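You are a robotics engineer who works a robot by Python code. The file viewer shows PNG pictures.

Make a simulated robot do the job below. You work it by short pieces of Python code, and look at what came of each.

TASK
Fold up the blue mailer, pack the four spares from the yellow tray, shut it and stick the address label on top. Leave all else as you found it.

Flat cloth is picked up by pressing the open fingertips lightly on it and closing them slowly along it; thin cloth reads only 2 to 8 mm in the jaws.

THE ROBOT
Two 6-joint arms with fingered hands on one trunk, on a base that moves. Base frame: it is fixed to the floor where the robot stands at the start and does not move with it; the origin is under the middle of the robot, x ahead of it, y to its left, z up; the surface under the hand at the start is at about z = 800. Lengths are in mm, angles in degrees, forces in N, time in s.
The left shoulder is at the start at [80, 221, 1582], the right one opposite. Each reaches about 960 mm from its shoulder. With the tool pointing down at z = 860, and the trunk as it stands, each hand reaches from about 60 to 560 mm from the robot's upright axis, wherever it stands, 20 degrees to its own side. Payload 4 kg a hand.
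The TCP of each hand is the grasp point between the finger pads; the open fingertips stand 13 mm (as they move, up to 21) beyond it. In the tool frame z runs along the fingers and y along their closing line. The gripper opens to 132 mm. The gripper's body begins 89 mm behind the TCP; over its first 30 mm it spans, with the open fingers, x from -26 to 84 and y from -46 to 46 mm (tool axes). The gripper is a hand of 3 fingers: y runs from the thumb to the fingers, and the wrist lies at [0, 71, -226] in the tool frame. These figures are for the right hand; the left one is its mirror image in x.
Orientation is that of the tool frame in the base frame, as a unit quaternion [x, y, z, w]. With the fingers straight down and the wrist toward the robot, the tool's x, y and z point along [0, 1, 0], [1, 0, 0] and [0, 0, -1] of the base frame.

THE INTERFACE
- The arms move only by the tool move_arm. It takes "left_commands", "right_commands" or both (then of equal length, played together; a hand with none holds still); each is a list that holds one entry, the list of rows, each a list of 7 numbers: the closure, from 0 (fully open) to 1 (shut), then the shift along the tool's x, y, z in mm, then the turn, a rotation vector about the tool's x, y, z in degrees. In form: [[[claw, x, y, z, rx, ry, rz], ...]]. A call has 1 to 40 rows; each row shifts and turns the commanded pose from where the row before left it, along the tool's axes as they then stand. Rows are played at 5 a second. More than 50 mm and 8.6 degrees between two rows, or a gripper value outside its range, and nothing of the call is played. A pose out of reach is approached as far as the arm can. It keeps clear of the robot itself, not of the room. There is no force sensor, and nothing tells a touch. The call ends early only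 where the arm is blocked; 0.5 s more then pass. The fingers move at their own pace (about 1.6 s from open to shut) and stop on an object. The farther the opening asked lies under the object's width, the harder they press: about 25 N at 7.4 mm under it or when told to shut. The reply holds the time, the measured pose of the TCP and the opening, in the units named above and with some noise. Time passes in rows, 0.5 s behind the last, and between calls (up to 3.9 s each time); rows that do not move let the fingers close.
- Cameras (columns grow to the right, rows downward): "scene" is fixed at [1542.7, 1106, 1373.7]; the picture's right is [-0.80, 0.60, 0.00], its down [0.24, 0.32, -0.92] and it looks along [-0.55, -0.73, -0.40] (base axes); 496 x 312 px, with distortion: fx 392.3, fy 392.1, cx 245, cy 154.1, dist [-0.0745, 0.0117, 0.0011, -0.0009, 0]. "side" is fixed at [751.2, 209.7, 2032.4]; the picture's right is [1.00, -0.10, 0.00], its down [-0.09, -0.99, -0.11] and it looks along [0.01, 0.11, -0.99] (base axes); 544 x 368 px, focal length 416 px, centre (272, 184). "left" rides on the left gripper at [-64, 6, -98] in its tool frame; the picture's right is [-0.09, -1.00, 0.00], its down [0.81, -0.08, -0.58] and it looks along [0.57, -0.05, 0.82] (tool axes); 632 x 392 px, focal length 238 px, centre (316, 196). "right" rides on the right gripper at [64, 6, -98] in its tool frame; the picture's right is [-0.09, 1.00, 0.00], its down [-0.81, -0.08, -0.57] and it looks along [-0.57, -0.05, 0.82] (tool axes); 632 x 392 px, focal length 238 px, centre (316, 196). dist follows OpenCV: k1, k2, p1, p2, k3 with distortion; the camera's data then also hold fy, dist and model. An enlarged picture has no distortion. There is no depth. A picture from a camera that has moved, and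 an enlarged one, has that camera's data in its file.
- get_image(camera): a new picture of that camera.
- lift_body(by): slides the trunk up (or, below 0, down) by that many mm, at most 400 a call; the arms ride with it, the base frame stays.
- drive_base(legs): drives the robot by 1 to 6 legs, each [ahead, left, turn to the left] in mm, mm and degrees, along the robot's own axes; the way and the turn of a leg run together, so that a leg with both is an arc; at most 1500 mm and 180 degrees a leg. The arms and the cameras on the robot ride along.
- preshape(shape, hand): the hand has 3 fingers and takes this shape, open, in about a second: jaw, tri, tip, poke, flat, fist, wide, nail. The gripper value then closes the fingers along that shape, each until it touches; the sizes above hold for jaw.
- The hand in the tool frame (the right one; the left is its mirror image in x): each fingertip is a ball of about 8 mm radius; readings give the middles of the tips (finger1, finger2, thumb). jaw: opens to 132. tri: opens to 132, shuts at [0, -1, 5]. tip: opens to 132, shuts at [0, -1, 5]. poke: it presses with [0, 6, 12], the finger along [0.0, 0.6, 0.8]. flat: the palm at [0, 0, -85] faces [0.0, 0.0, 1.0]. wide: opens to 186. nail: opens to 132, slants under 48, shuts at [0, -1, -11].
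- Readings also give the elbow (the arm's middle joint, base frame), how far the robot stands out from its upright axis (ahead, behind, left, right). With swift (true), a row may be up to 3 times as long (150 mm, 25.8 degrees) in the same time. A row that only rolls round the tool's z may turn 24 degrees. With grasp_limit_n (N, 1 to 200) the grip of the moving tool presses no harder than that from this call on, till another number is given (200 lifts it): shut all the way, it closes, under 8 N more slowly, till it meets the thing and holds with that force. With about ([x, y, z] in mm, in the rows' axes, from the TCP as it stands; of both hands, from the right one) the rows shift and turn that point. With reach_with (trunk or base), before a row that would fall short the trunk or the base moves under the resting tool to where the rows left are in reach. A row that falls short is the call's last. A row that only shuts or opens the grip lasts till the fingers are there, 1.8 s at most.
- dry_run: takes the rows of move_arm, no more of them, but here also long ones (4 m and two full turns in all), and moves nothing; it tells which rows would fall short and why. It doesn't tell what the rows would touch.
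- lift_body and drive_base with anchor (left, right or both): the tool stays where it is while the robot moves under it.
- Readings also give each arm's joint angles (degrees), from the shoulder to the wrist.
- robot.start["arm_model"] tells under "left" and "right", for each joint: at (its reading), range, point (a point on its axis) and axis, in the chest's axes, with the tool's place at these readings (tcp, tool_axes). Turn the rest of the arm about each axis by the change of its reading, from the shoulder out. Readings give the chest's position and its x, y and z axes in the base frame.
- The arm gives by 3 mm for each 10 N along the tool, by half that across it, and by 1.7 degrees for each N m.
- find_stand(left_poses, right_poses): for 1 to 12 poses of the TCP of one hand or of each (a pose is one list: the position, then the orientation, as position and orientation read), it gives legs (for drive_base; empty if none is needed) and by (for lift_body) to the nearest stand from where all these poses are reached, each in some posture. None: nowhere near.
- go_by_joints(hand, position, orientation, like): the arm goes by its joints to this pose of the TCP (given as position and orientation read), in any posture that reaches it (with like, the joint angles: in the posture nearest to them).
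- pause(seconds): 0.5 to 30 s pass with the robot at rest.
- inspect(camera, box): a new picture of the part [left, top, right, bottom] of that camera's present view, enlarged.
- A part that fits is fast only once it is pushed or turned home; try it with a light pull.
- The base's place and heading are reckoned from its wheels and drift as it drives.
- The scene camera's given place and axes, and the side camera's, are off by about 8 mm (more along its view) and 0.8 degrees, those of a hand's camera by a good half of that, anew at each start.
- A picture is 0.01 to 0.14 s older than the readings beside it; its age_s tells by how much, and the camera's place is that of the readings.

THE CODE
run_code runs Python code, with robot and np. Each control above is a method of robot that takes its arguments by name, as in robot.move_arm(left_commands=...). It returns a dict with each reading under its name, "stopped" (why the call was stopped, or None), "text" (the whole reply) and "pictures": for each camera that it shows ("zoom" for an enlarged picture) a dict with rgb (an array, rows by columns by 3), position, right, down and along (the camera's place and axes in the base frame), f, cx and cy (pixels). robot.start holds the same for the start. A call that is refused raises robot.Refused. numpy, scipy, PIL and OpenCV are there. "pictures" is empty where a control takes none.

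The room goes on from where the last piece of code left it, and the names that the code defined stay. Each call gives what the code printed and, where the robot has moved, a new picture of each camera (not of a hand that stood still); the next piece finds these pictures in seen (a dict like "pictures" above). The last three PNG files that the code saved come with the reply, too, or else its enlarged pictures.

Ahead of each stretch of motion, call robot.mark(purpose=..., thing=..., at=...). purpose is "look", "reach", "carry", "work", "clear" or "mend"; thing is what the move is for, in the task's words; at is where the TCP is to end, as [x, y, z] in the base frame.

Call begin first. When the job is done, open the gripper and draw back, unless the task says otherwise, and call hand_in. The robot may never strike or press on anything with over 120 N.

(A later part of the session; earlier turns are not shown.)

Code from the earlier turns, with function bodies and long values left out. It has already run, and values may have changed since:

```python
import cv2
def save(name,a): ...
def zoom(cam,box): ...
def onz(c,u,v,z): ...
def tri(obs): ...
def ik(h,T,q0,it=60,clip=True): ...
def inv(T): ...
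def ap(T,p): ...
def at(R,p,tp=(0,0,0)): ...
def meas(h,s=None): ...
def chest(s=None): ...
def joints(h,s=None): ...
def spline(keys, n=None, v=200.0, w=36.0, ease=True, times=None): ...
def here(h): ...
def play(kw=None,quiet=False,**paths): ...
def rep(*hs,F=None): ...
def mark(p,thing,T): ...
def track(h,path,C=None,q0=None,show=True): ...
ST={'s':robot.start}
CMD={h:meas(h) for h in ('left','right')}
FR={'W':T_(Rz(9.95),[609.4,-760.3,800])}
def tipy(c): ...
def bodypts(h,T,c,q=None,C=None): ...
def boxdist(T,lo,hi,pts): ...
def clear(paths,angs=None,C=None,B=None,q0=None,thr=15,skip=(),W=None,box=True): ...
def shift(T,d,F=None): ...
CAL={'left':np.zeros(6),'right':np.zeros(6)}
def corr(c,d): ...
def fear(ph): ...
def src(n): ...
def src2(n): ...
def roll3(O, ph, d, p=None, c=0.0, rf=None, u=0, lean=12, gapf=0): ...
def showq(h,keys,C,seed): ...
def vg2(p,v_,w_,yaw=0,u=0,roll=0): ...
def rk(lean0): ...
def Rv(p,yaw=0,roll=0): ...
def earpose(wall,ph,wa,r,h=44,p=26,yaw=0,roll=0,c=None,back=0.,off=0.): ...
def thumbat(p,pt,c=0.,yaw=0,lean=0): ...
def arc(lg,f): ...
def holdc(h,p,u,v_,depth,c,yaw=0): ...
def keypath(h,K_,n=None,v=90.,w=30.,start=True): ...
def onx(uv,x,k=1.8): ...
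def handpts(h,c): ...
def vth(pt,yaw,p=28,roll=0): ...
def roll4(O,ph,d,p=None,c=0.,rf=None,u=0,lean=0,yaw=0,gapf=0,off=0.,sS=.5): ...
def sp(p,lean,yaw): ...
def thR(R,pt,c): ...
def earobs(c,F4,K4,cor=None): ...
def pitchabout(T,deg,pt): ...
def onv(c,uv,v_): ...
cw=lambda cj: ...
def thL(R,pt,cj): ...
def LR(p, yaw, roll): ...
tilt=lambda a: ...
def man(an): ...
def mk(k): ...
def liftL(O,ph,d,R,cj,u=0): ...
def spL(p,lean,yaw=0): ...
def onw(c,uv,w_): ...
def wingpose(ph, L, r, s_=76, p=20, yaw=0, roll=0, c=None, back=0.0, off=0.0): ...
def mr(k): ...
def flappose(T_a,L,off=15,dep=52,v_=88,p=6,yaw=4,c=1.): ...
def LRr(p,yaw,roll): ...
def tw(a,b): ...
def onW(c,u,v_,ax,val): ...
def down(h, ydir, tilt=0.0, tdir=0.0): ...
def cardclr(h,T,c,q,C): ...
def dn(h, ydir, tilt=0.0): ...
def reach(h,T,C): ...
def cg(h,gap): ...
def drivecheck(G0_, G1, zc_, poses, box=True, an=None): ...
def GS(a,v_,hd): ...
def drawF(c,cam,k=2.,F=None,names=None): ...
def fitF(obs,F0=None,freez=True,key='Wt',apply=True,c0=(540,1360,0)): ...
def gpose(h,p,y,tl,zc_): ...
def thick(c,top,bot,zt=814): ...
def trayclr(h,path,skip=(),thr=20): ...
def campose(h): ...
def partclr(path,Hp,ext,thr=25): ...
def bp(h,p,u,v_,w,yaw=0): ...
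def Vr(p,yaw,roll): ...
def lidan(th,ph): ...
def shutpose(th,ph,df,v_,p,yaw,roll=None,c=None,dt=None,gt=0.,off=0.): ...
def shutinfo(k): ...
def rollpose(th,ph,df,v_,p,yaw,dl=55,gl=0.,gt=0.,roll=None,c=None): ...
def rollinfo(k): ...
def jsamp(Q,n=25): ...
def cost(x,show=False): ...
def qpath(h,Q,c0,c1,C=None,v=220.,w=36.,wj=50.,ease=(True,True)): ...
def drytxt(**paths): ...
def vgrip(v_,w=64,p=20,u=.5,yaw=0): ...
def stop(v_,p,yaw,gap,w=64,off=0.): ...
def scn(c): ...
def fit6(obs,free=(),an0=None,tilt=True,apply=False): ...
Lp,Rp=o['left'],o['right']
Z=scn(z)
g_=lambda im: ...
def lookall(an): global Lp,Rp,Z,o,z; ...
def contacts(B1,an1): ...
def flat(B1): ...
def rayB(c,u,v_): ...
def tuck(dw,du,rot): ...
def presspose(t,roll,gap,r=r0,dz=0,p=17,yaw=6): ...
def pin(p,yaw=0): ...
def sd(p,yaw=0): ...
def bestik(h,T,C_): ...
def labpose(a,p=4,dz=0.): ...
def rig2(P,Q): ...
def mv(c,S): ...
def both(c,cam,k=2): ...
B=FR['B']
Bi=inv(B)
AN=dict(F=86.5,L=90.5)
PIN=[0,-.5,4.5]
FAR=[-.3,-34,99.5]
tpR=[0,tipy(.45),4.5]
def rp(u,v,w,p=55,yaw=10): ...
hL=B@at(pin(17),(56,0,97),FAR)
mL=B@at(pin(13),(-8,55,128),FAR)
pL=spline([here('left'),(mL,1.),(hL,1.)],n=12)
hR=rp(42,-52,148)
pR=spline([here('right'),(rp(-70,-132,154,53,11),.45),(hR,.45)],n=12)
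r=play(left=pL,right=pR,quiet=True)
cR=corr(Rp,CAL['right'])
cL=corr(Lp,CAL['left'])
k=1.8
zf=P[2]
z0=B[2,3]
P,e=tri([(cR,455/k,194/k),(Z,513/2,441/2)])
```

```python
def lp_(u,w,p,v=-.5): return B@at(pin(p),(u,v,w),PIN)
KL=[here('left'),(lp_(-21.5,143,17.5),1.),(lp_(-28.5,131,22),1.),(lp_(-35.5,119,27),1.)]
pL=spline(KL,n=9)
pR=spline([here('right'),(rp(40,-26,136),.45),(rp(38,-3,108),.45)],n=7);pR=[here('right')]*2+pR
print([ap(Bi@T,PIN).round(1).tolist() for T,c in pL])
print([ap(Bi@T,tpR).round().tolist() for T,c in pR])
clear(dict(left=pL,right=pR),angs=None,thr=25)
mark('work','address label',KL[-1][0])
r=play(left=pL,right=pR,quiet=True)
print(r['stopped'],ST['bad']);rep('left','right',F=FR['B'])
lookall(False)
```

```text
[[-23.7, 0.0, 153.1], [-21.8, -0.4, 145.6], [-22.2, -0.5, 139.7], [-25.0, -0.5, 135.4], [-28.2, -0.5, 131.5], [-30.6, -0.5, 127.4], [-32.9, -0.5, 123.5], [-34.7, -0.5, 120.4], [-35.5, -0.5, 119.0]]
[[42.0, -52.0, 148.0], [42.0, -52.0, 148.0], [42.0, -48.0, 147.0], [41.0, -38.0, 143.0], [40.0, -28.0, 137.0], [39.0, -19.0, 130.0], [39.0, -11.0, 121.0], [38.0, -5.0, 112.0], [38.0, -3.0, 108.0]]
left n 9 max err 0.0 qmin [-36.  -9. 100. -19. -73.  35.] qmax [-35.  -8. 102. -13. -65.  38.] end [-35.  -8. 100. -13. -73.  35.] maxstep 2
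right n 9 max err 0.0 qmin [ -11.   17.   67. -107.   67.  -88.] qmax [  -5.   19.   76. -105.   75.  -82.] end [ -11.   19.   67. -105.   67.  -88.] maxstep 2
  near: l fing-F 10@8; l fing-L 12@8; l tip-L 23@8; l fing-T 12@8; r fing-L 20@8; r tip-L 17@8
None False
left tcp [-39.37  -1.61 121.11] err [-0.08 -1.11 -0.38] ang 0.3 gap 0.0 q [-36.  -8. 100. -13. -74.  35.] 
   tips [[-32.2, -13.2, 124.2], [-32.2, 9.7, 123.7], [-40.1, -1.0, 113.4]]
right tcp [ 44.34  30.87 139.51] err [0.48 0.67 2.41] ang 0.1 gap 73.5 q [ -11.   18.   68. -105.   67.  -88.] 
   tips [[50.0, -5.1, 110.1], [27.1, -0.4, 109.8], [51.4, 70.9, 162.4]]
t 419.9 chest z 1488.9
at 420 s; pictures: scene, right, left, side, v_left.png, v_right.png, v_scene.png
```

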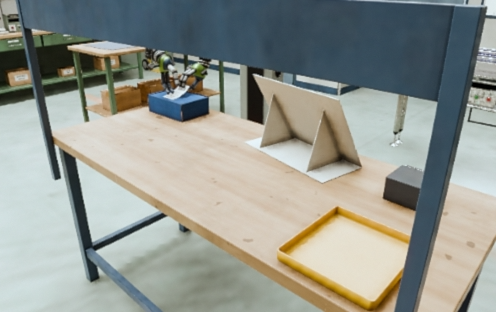

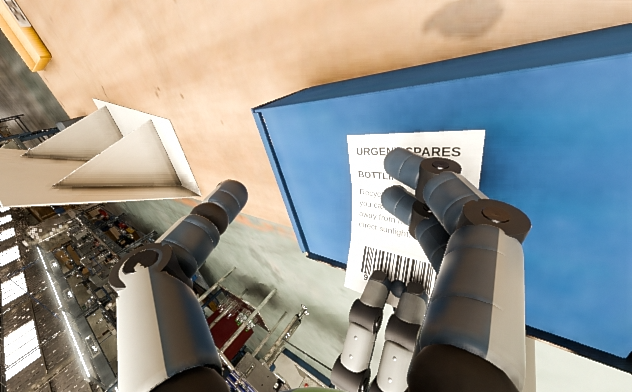

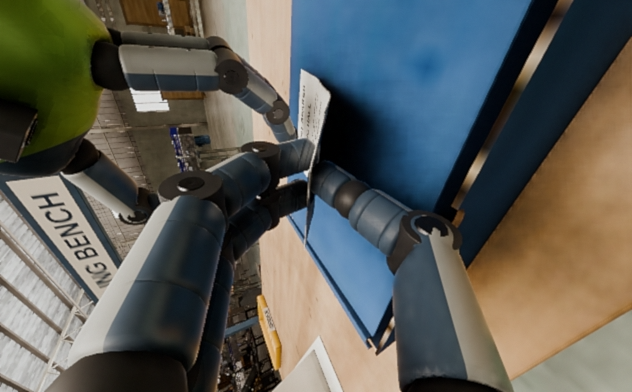

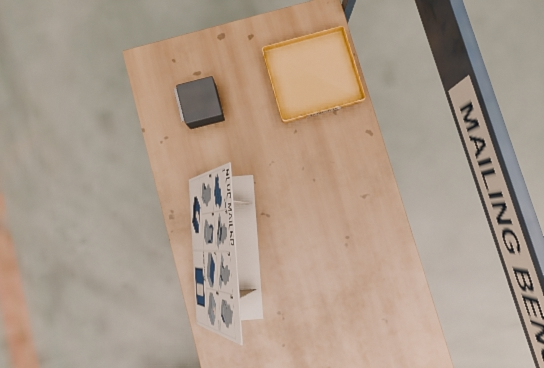

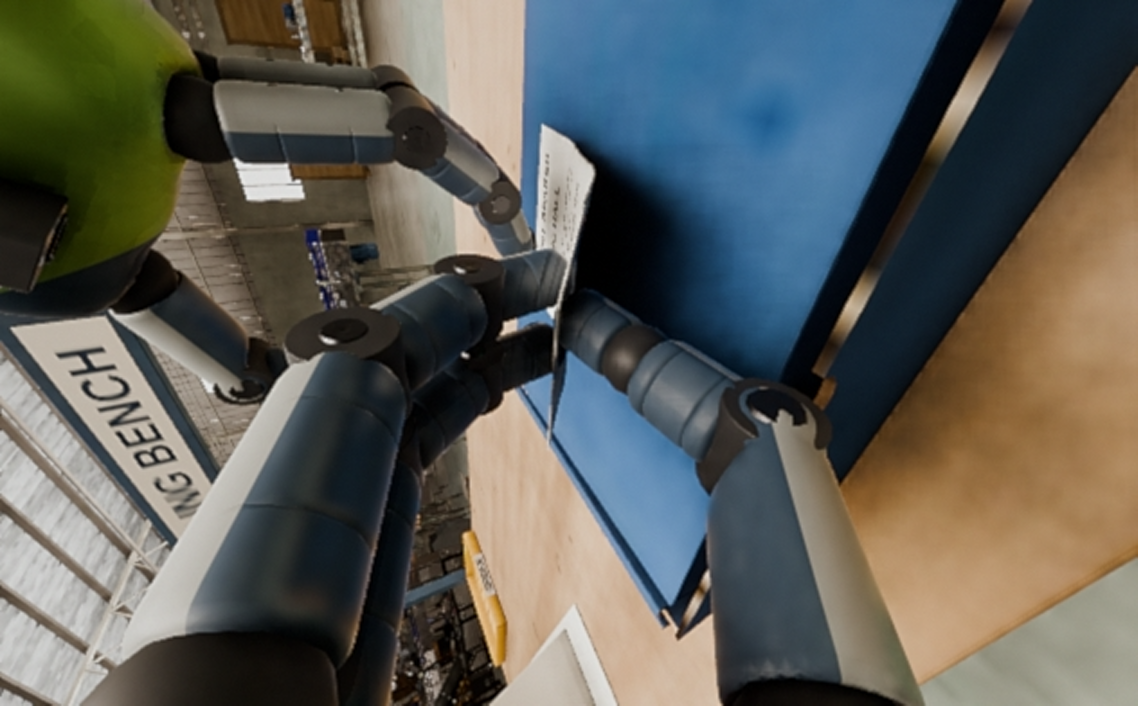

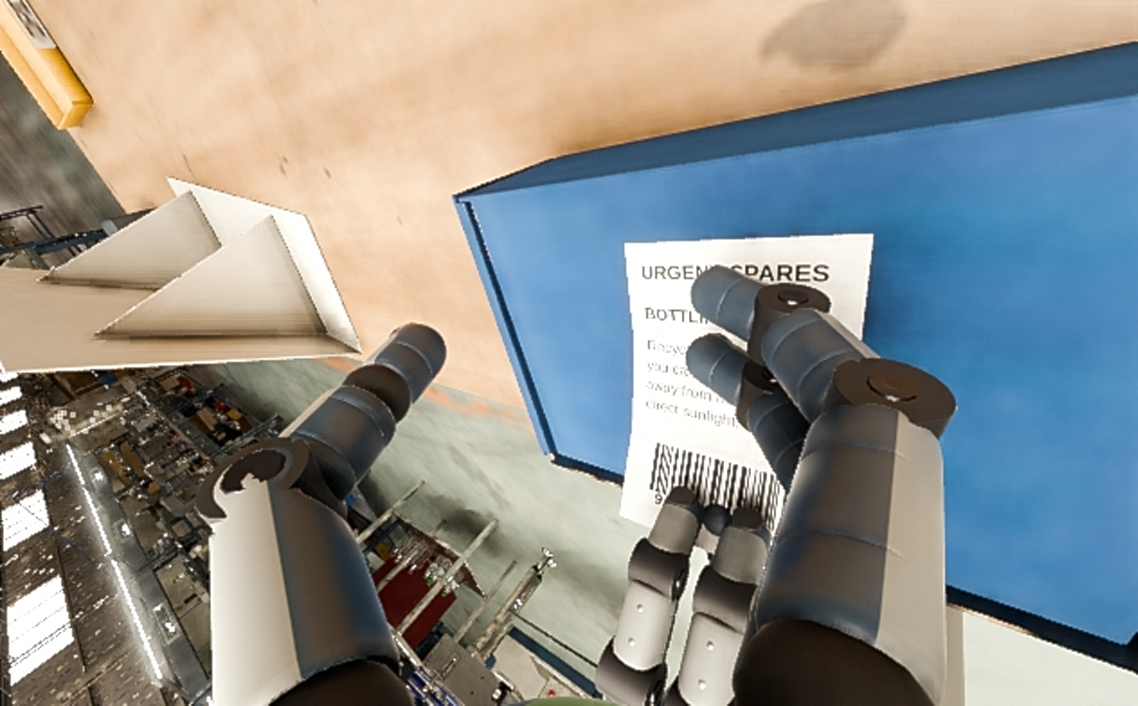

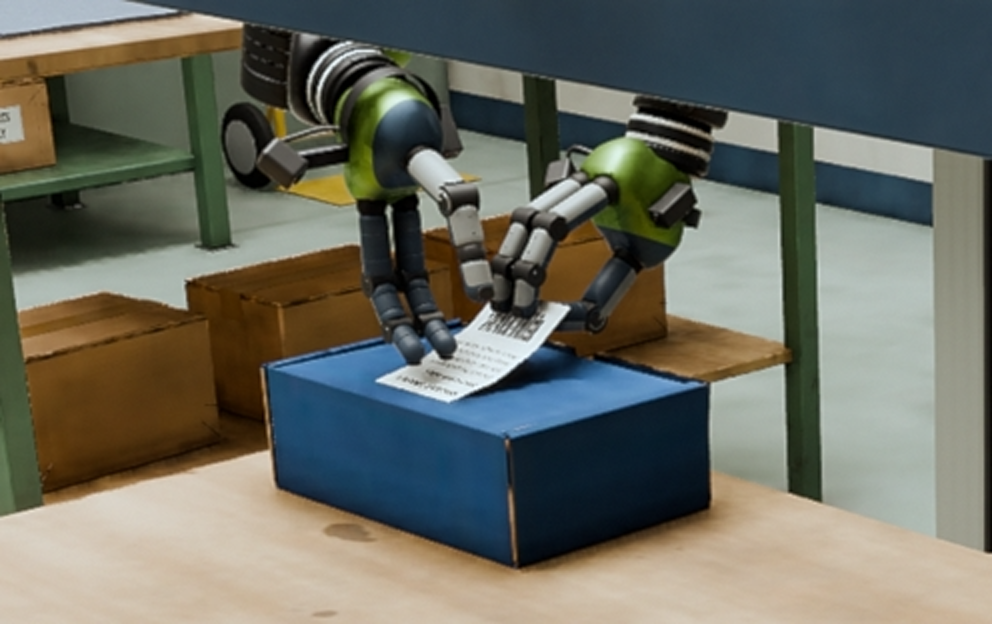

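```python
cR=corr(Rp,CAL['right']);cL=corr(Lp,CAL['left'])
P,e=tri([(cR,874/k,234/k),(cL,542/k,124/k)]);print('fr',ap(Bi,P).round(1),e);zf=P[2]
print('fl',ap(Bi,onz(cR,625/k,243/k,zf)).round(1))
g=rp(37,1,88)
p=spline([here('right'),(g,.45)],n=4)
mark('work','address label',g)
r=play(right=p,quiet=True)
print(r['stopped'],ST['bad']);rep('left','right',F=FR['B'])
lookall(False)
```

```text
fr [ 56.5 -37.5  84.7] [0.7, 0.7]
fl [56.3 38.1 84.7]
None False
left tcp [-39.12  -1.87 120.81] err [ 0.16 -1.37 -0.68] ang 0.3 gap 0.0 q [-36.  -8. 100. -13. -73.  35.] 
   tips [[-31.9, -13.5, 123.9], [-32.4, 10.7, 123.3], [-39.8, -1.2, 113.1]]
right tcp [ 44.29  33.34 118.41] err [ 1.44 -0.86  1.31] ang 0.5 gap 70.7 q [ -11.   19.   64. -104.   66.  -91.] 
   tips [[50.6, 0.5, 90.5], [27.0, 3.6, 90.8], [51.4, 73.5, 141.0]]
t 421.2 chest z 1489.6
at 421 s; pictures: scene, right, side, v_left.png, v_right.png, v_scene.png
```

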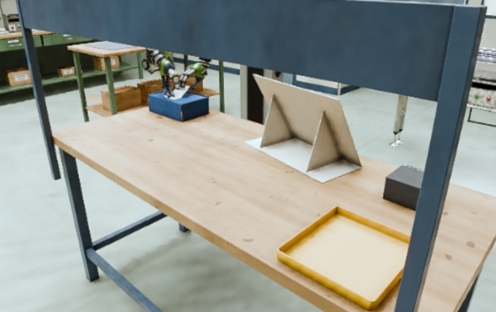

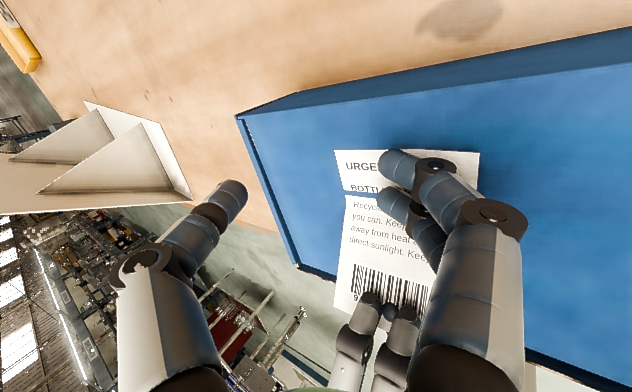

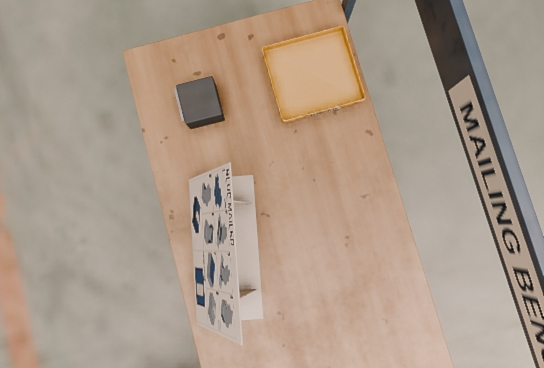

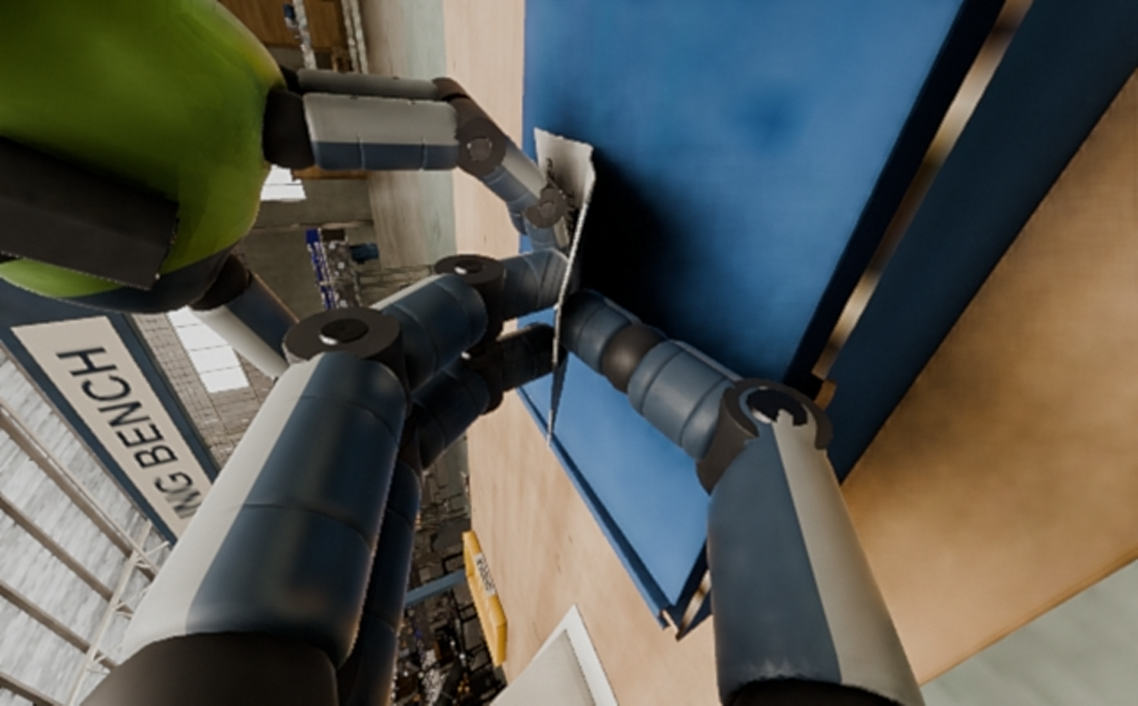

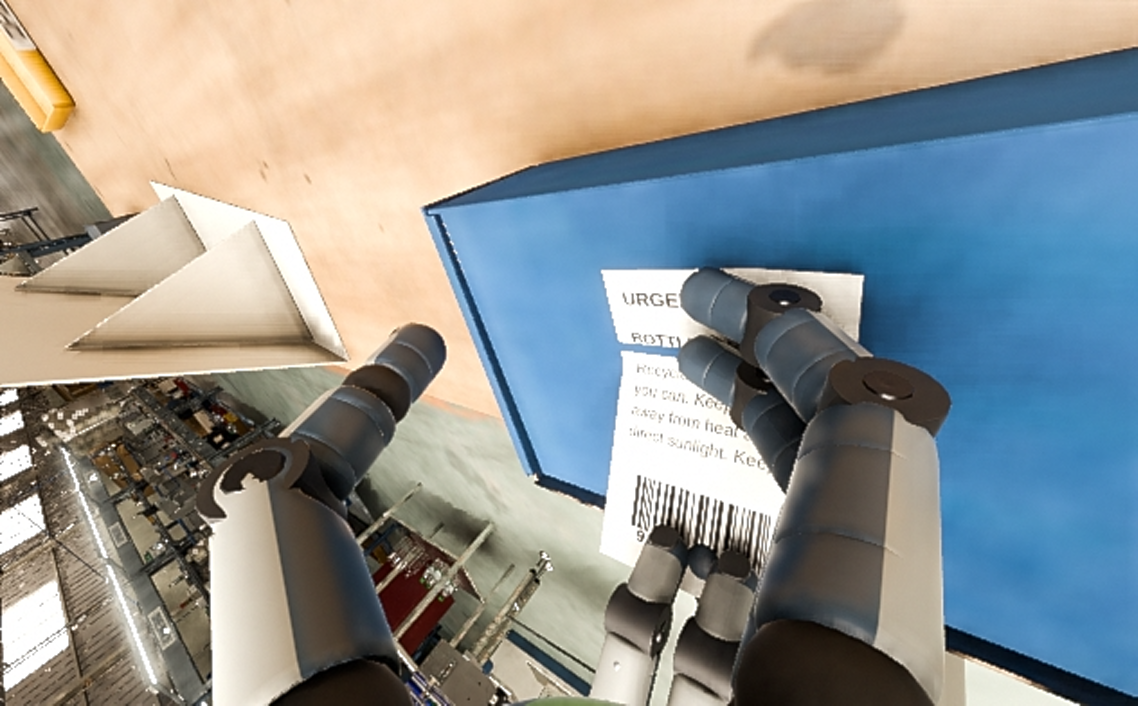

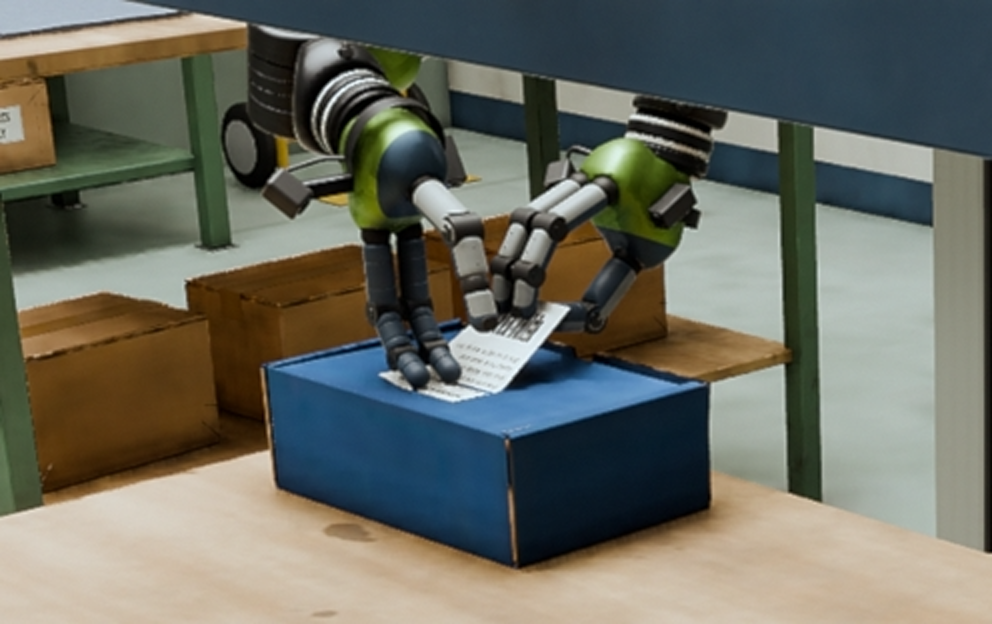

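```python
zr=zoom('right',[320,135,490,240]);save('v_r.png',cv2.resize(zr['rgb'],None,fx=2,fy=2,interpolation=cv2.INTER_CUBIC))
zl=zoom('left',[270,55,370,150]);save('v_l.png',cv2.resize(g_(zl['rgb']),None,fx=2,fy=2,interpolation=cv2.INTER_CUBIC))
zc=zoom('scene',[160,72,200,100]);save('v_c.png',cv2.resize(zc['rgb'],None,fx=2,fy=2,interpolation=cv2.INTER_CUBIC))
cR=corr(Rp,CAL['right']);cL=corr(Lp,CAL['left'])
P,e=tri([(cR,864/k,274/k),(cL,535/k,129/k)]);print('fr',ap(Bi,P).round(1),e);zf=P[2]
print('fl',ap(Bi,onz(cR,601/k,270/k,zf)).round(1))
print('line',[ap(Bi,onz(cR,u/k,v/k,B[2,3]+83)).round(1) for u,v in((620,343),(621,351),(680,347),(680,356))])
```

```text
fr [ 55.5 -36.4  88. ] [0.2, 0.2]
fl [56. 35. 88.]
line [array([25.2, 36.7, 83. ]), array([21.7, 37. , 83. ]), array([26.6, 13.1, 83. ]), array([23. , 13.5, 83. ])]
at 421 s; pictures: v_r.png, v_l.png, v_c.png
```

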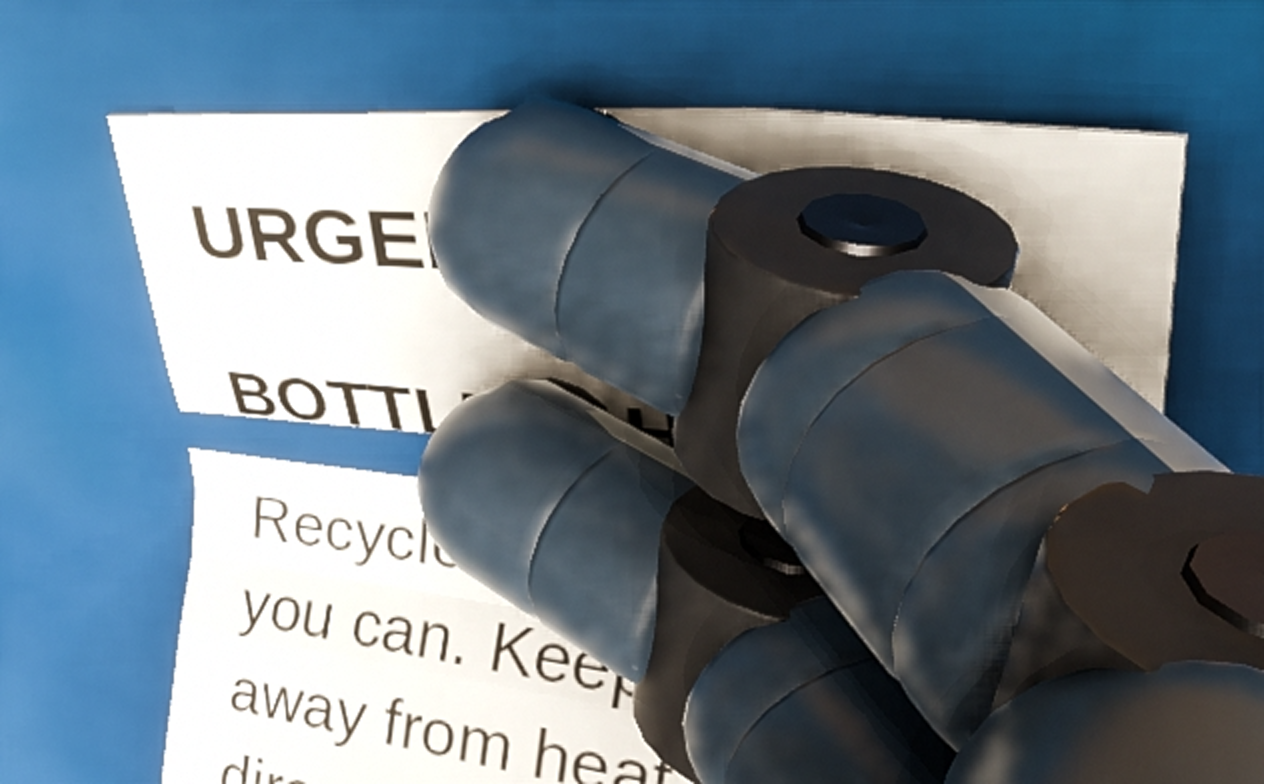

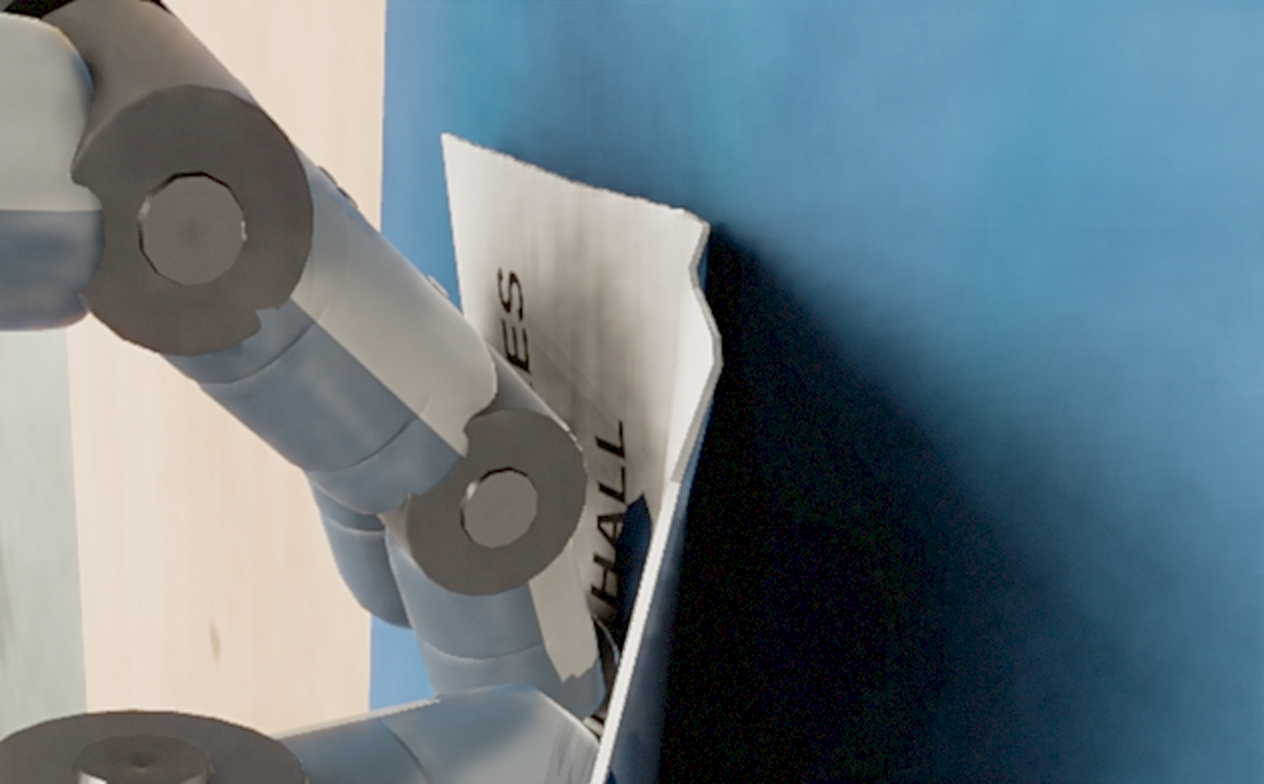

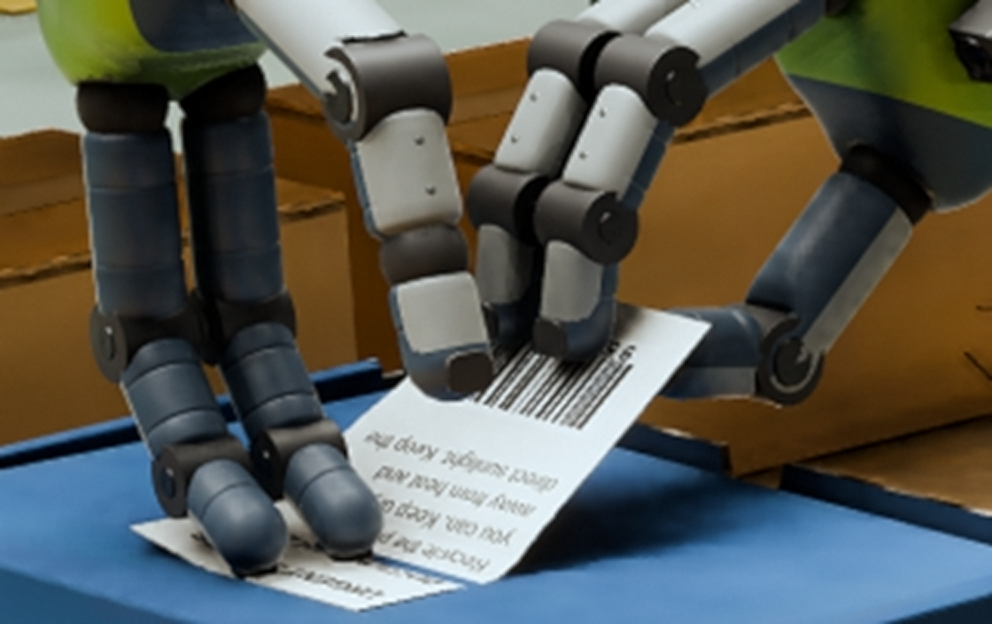

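```python
co=cg('left',12);print(co)
T0=CMD['left'].copy()
p0=[(shift(T0,[0,0,1.],B),co)]*1+[(shift(T0,[0,0,1.5],B),co)]*2
gL=lp_(-135,150,24,25)
p1=spline([(p0[-1][0],co),(lp_(-62,123,27),co),(lp_(-95,131,26,6),cg('left',20)),(gL,cg('left',40))],n=8)
p=p0+p1
print([ap(Bi@T,PIN).round(1).tolist() for T,c in p])
C=chest();q=joints('left')
for T,c_ in p:
    q,e=ik('left',inv(C)@T,q);P,N=bodypts('left',T,c_,q,C);d=boxdist(B,(-88,-125,0),(84,125,85),P[:,:3])-P[:,3];print(round(d.min(),1),end=' ')
print();print(drytxt(left=p))
```

```text
0.9354545454545453
[[-35.5, -0.5, 120.0], [-35.5, -0.5, 120.5], [-35.5, -0.5, 120.5], [-41.8, -1.0, 120.8], [-55.9, -1.2, 122.2], [-72.5, 1.4, 124.9], [-89.0, 4.7, 129.2], [-104.5, 8.8, 134.4], [-119.0, 15.3, 140.8], [-130.2, 21.8, 147.0], [-135.0, 25.0, 150.0]]
4.9 5.4 5.4 5.7 7.1 13.1 22.0 32.0 45.3 57.0 62.2 
every row is in reach
at 421 s; pictures: scene, side
```

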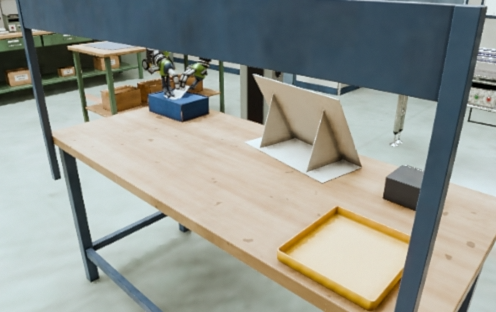

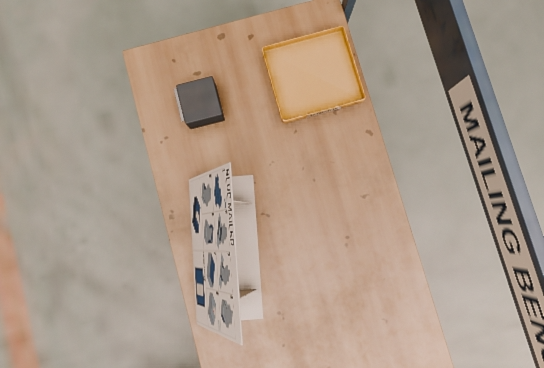

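```python
gL1=lp_(-76,125,27,1)
p=p0+spline([(p0[-1][0],co),(gL1,co)],n=5)
mark('clear','address label',gL1)
r=play(left=p,quiet=True)
print(r['stopped'],ST['bad']);rep('left','right',F=FR['B'])
lookall(False)
```

```text
None False
left tcp [-80.57   1.71 127.81] err [-0.79  0.71  0.32] ang 0.2 gap 11.4 q [-39. -13. 106. -14. -75.  39.] 
   tips [[-69.4, -10.5, 137.6], [-69.9, 13.7, 138.2], [-83.8, 1.8, 113.8]]
right tcp [ 45.14  34.38 120.91] err [2.29 0.18 3.81] ang 0.6 gap 73.0 q [ -11.   19.   64. -104.   66.  -91.] 
   tips [[51.1, -1.4, 92.5], [26.3, 2.2, 91.4], [52.2, 74.5, 143.5]]
t 423.5 chest z 1489.2
at 423 s; pictures: scene, left, side, v_left.png, v_right.png, v_scene.png
```

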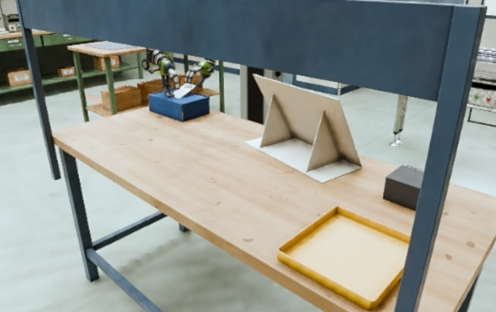

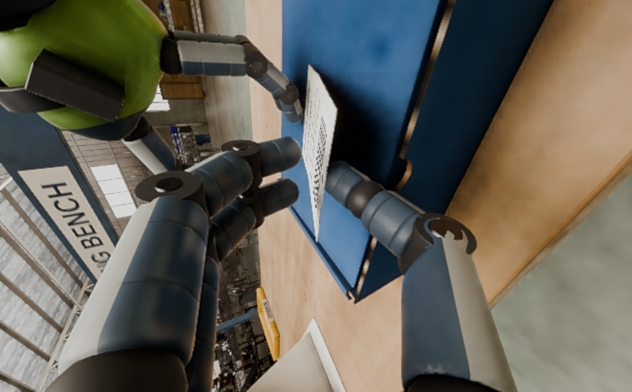

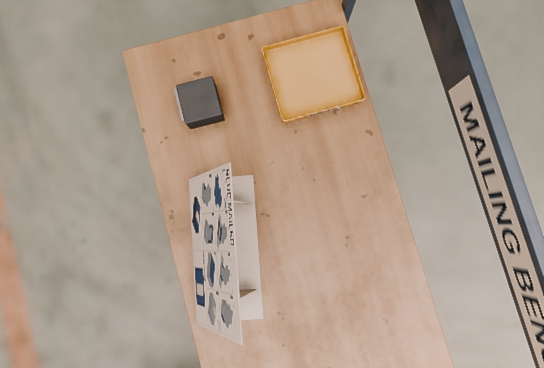

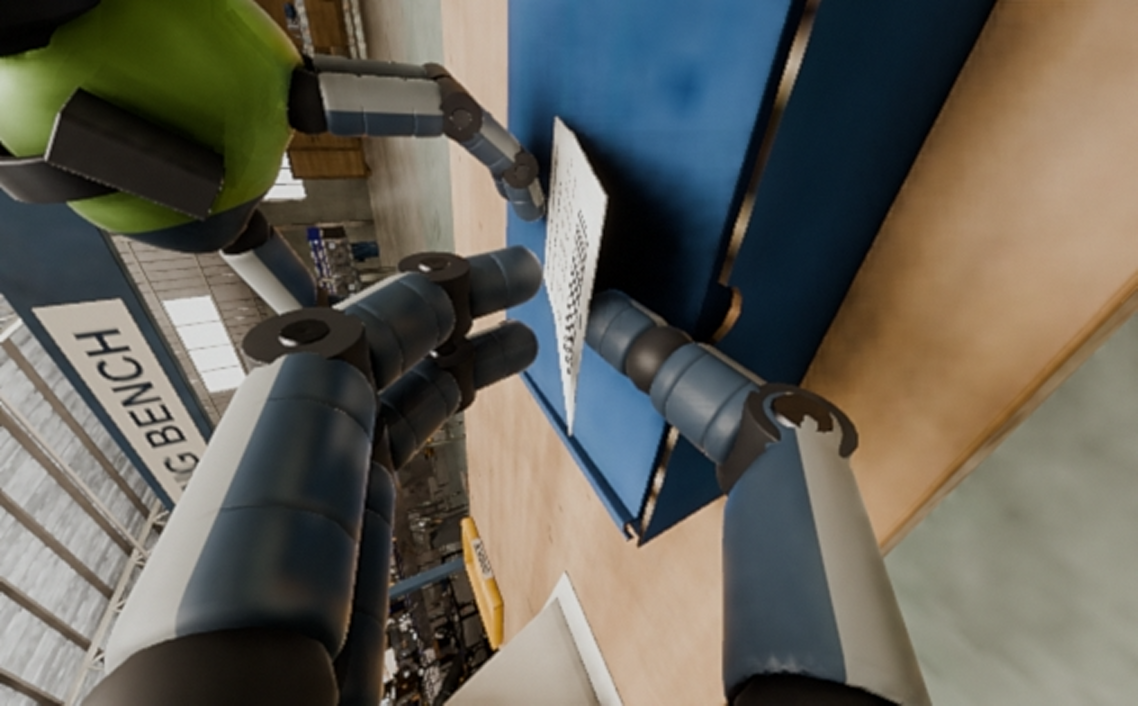

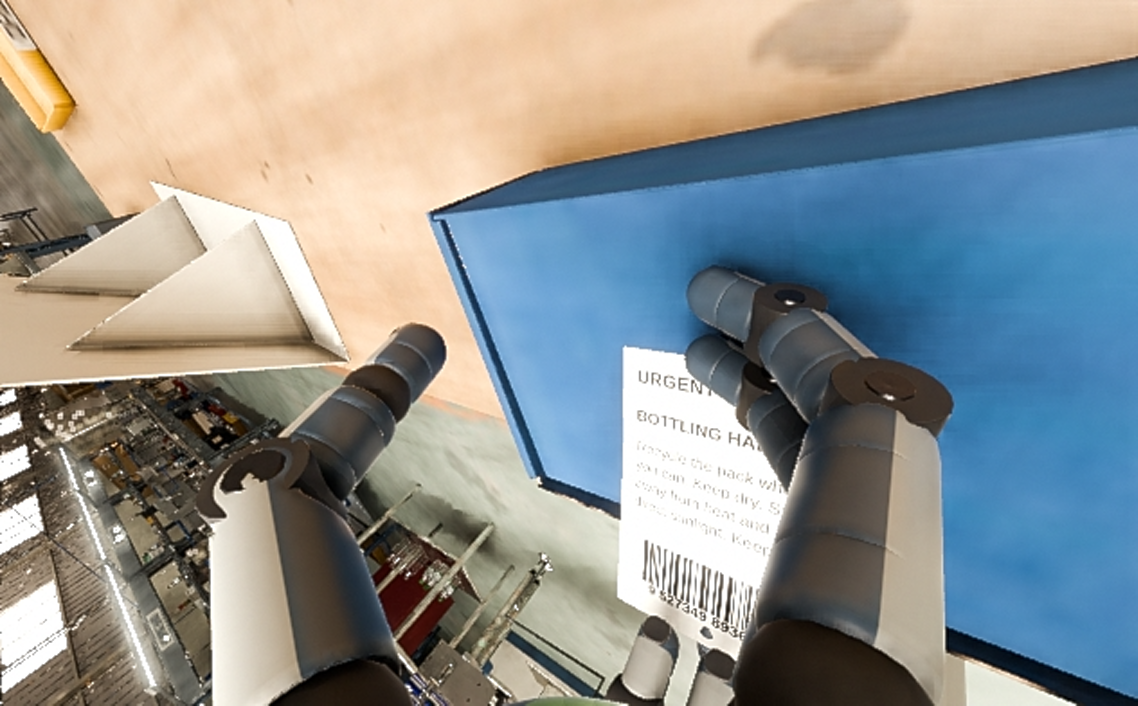

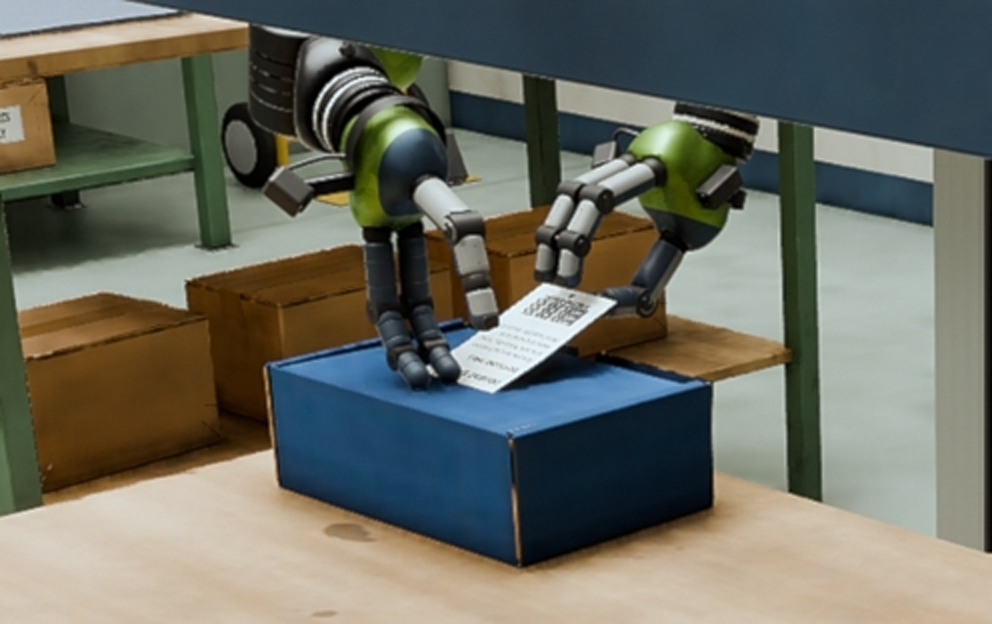

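```python
zr=zoom('right',[320,180,490,392]);save('v_r.png',cv2.resize(zr['rgb'],None,fx=2,fy=2,interpolation=cv2.INTER_CUBIC))
zl=zoom('left',[270,55,400,250]);save('v_l.png',cv2.resize(g_(zl['rgb']),None,fx=2,fy=2,interpolation=cv2.INTER_CUBIC))
zc=zoom('scene',[165,72,205,100]);save('v_c.png',cv2.resize(zc['rgb'],None,fx=2,fy=2,interpolation=cv2.INTER_CUBIC))
cR=corr(Rp,CAL['right']);cL=corr(Lp,CAL['left'])
P,e=tri([(cR,617/k,597/k),(cL,571/k,435/k)]);print('nl',ap(Bi,P).round(1),e)
P,e=tri([(cR,624/k,347/k),(Z,493/2,392/2)]);print('fl',ap(Bi,P).round(1),e)
for w_ in (83,85): print('fr',ap(Bi,onz(cL,556/k,117/k,B[2,3]+w_)).round(1),'fl',ap(Bi,onz(cR,624/k,347/k,B[2,3]+w_)).round(1))
print('KL rim',ap(Bi,onz(cR,428/k,213/k,B[2,3]+84.5)).round(1),'K edge',ap(Bi,onz(cR,1137/k,124/k,B[2,3]+83)).round(1))
```

```text
nl [-83.2  40.5 121.6] [0.4, 0.4]
fl [23.3 37.1 83.7] [0.2, 0.2]
fr [ 20.7 -36.8  83. ] fl [22.6 37.7 83. ]
fr [ 16.7 -37.3  85. ] fl [24.  36.4 85. ]
KL rim [ 79.5 122.8  84.5] K edge [ 79.3 -69.7  83. ]
at 423 s; pictures: v_r.png, v_l.png, v_c.png
```

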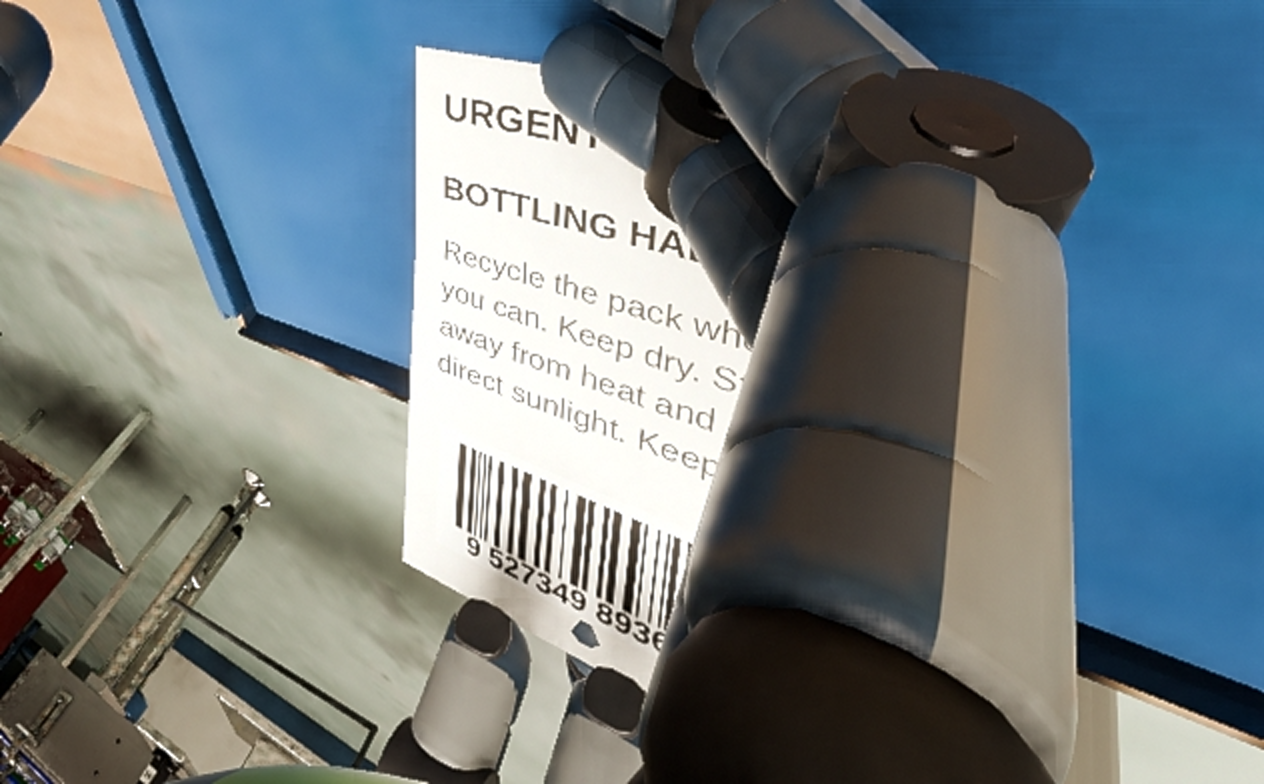

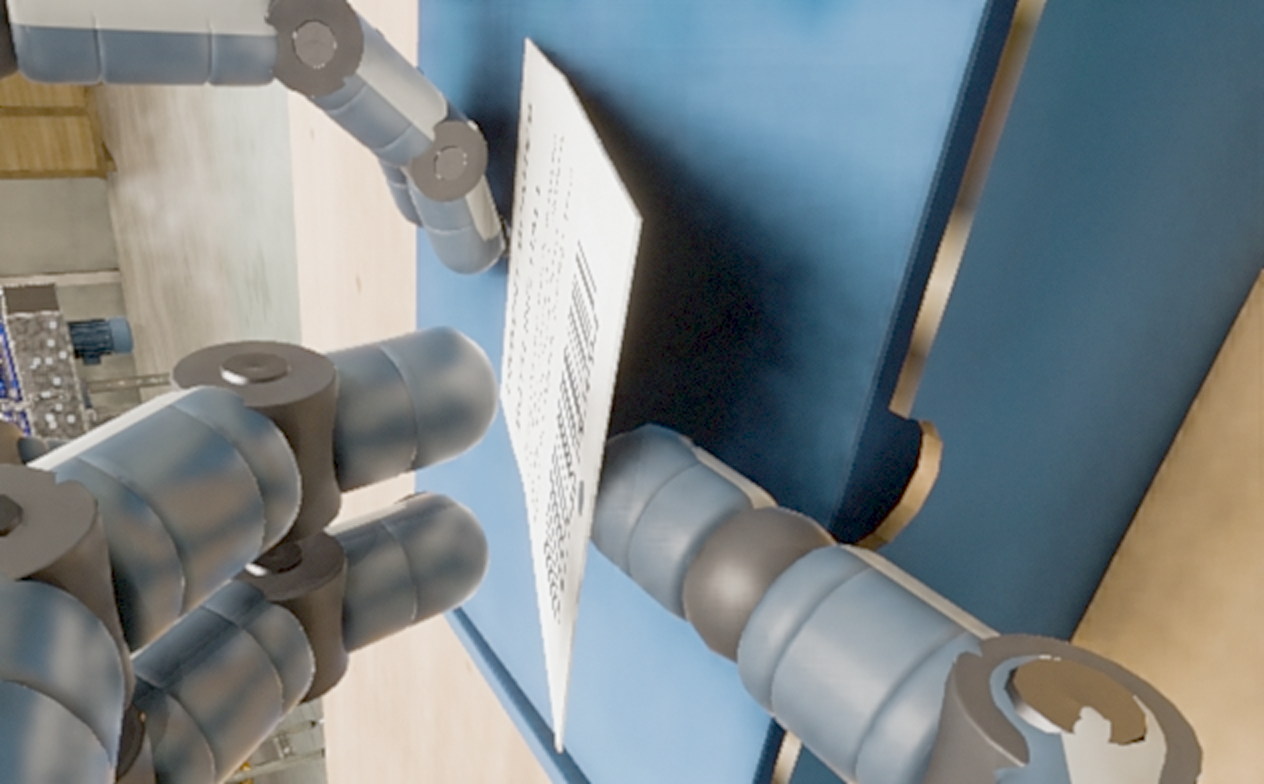

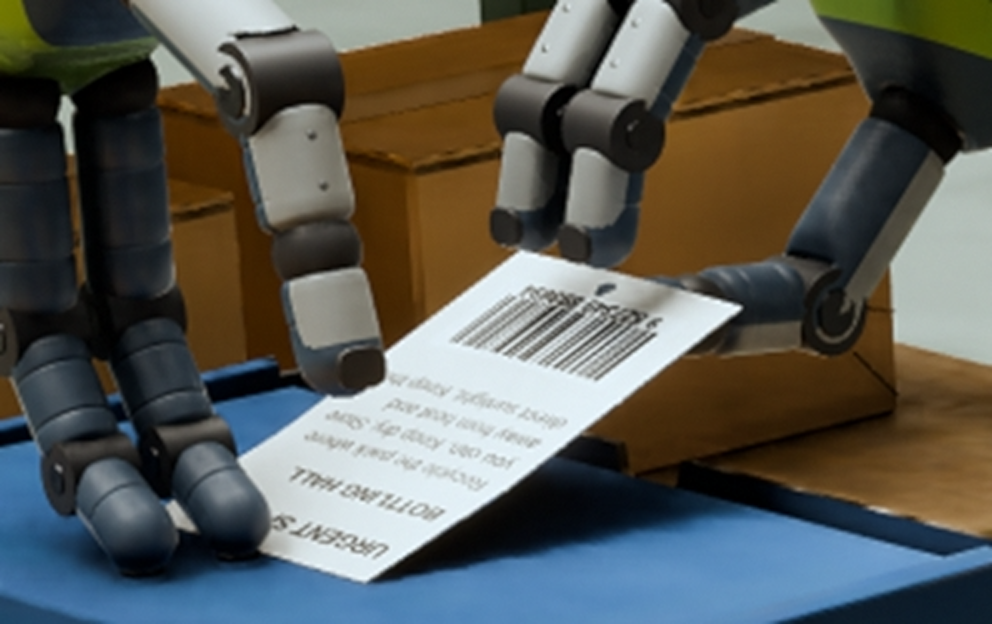

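```python
C=chest()
for c_ in (0,.2,.45):
    P,N=bodypts('right',meas('right'),c_,joints('right'),C);Q=ap(inv(meas('right')),P[:,:3])
    print(c_,[(str(n),q_.round(0).tolist()) for n,q_ in zip(N,Q) if n.startswith('f1')][-7:])
for c_ in (1.,co,cg('left',30)):
    P,N=bodypts('left',meas('left'),c_,joints('left'),C);Q=ap(inv(meas('left')),P[:,:3])
    print(c_,[(str(n),q_.round(0).tolist()) for n,q_ in zip(N,Q) if n.startswith('th')][-8:])
print(ap(inv(meas('left')),np.array(ST['s']['left_fingertips'])).round(1))
for pp in (55,65,75,85):
    for c_ in (.2,):
        T=B@at(sd(pp,10),(30,0,90),[0,tipy(c_),4.5]);q,e=ik('right',inv(C)@T,joints('right'));print(pp,q.round(0),round(e,1))
print(r['text'])
```

```text
0 [('f1', [12.0, 57.0, -50.0]), ('f1', [12.0, 52.0, -57.0]), ('f1', [12.0, 47.0, -63.0]), ('f1', [12.0, 41.0, -70.0]), ('f1', [12.0, 36.0, -77.0]), ('f1', [12.0, 31.0, -83.0]), ('f1', [12.0, 26.0, -90.0])]
0.2 [('f1', [12.0, 59.0, -48.0]), ('f1', [12.0, 53.0, -55.0]), ('f1', [12.0, 48.0, -62.0]), ('f1', [12.0, 42.0, -69.0]), ('f1', [12.0, 37.0, -76.0]), ('f1', [12.0, 31.0, -83.0]), ('f1', [12.0, 26.0, -90.0])]
0.45 [('f1', [12.0, 59.0, -47.0]), ('f1', [12.0, 53.0, -54.0]), ('f1', [12.0, 48.0, -61.0]), ('f1', [12.0, 42.0, -68.0]), ('f1', [12.0, 37.0, -76.0]), ('f1', [12.0, 31.0, -83.0]), ('f1', [12.0, 26.0, -90.0])]
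1.0 [('th', [0.0, -38.0, -35.0]), ('th', [0.0, -42.0, -42.0]), ('th', [0.0, -39.0, -50.0]), ('th', [-0.0, -37.0, -58.0]), ('th', [-0.0, -34.0, -66.0]), ('th', [-0.0, -31.0, -74.0]), ('th', [0.0, -29.0, -82.0]), ('th', [0.0, -26.0, -90.0])]
0.9354545454545453 [('th', [0.0, -42.0, -35.0]), ('th', [0.0, -45.0, -43.0]), ('th', [0.0, -42.0, -51.0]), ('th', [-0.0, -39.0, -59.0]), ('th', [0.0, -35.0, -66.0]), ('th', [0.0, -32.0, -74.0]), ('th', [-0.0, -29.0, -82.0]), ('th', [0.0, -26.0, -90.0])]
0.8386363636363636 [('th', [0.0, -47.0, -37.0]), ('th', [0.0, -49.0, -44.0]), ('th', [0.0, -45.0, -52.0]), ('th', [0.0, -41.0, -59.0]), ('th', [-0.0, -38.0, -67.0]), ('th', [0.0, -34.0, -75.0]), ('th', [0.0, -30.0, -82.0]), ('th', [0.0, -26.0, -90.0])]
[[  697.7 -1061.9   -42.1]
 [  692.6 -1051.8   -20.7]
 [  667.9 -1061.1   -36.2]]
55 [ -13.   19.   65. -104.   65.  -89.] 0.0
65 [ -16.   21.   66. -117.   63.  -80.] 0.0
75 [ -20.   24.   63. -129.   63.  -72.] 0.0
85 [ -23.   28.   59. -140.   64.  -66.] 0.0
time: 423.5
left_position: [652.8, -552.0, 929.6]
left_orientation: [0.532, 0.667, 0.409, 0.324]
left_finger_gap: 11.4
left_shape: wide
left_fingertips: [[-12.2, 13.8, 5.5], [12.0, 14.1, 4.8], [0.0, -14.0, 3.5]]
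left_joint angles: [-39.3, -12.7, 0.0, 105.7, -14.3, -74.9, 38.7]
left_elbow: [176.0, -451.2, 1118.4]
right_position: [768.0, -492.0, 922.7]
right_orientation: [0.955, 0.024, -0.005, -0.297]
right_finger_gap: 73.0
right_shape: jaw
right_fingertips: [[12.0, 44.3, 4.1], [-13.0, 45.5, 4.4], [0.0, -46.4, 4.5]]
right_joint angles: [-11.0, 19.2, 0.0, 63.9, -103.8, 65.9, -91.1]
right_elbow: [476.3, -824.5, 1147.3]
left joints allow a turn about the tool's z of: [230.0, -100.0]
trunk travel left (down, up): [-742.0, 98.0]
robot x, y, heading: [195.0, -702.8, 14.9]
stands out: [678.0, 290.0, 322.0, 305.0]
chest position: [198.3, -701.6, 1489.2]
chest axes: [[0.9662, 0.2577, -0.0006], [-0.2577, 0.9662, 0.0], [0.0006, 0.0002, 1.0]]
at 423 s; pictures: none, as the robot has not moved
```

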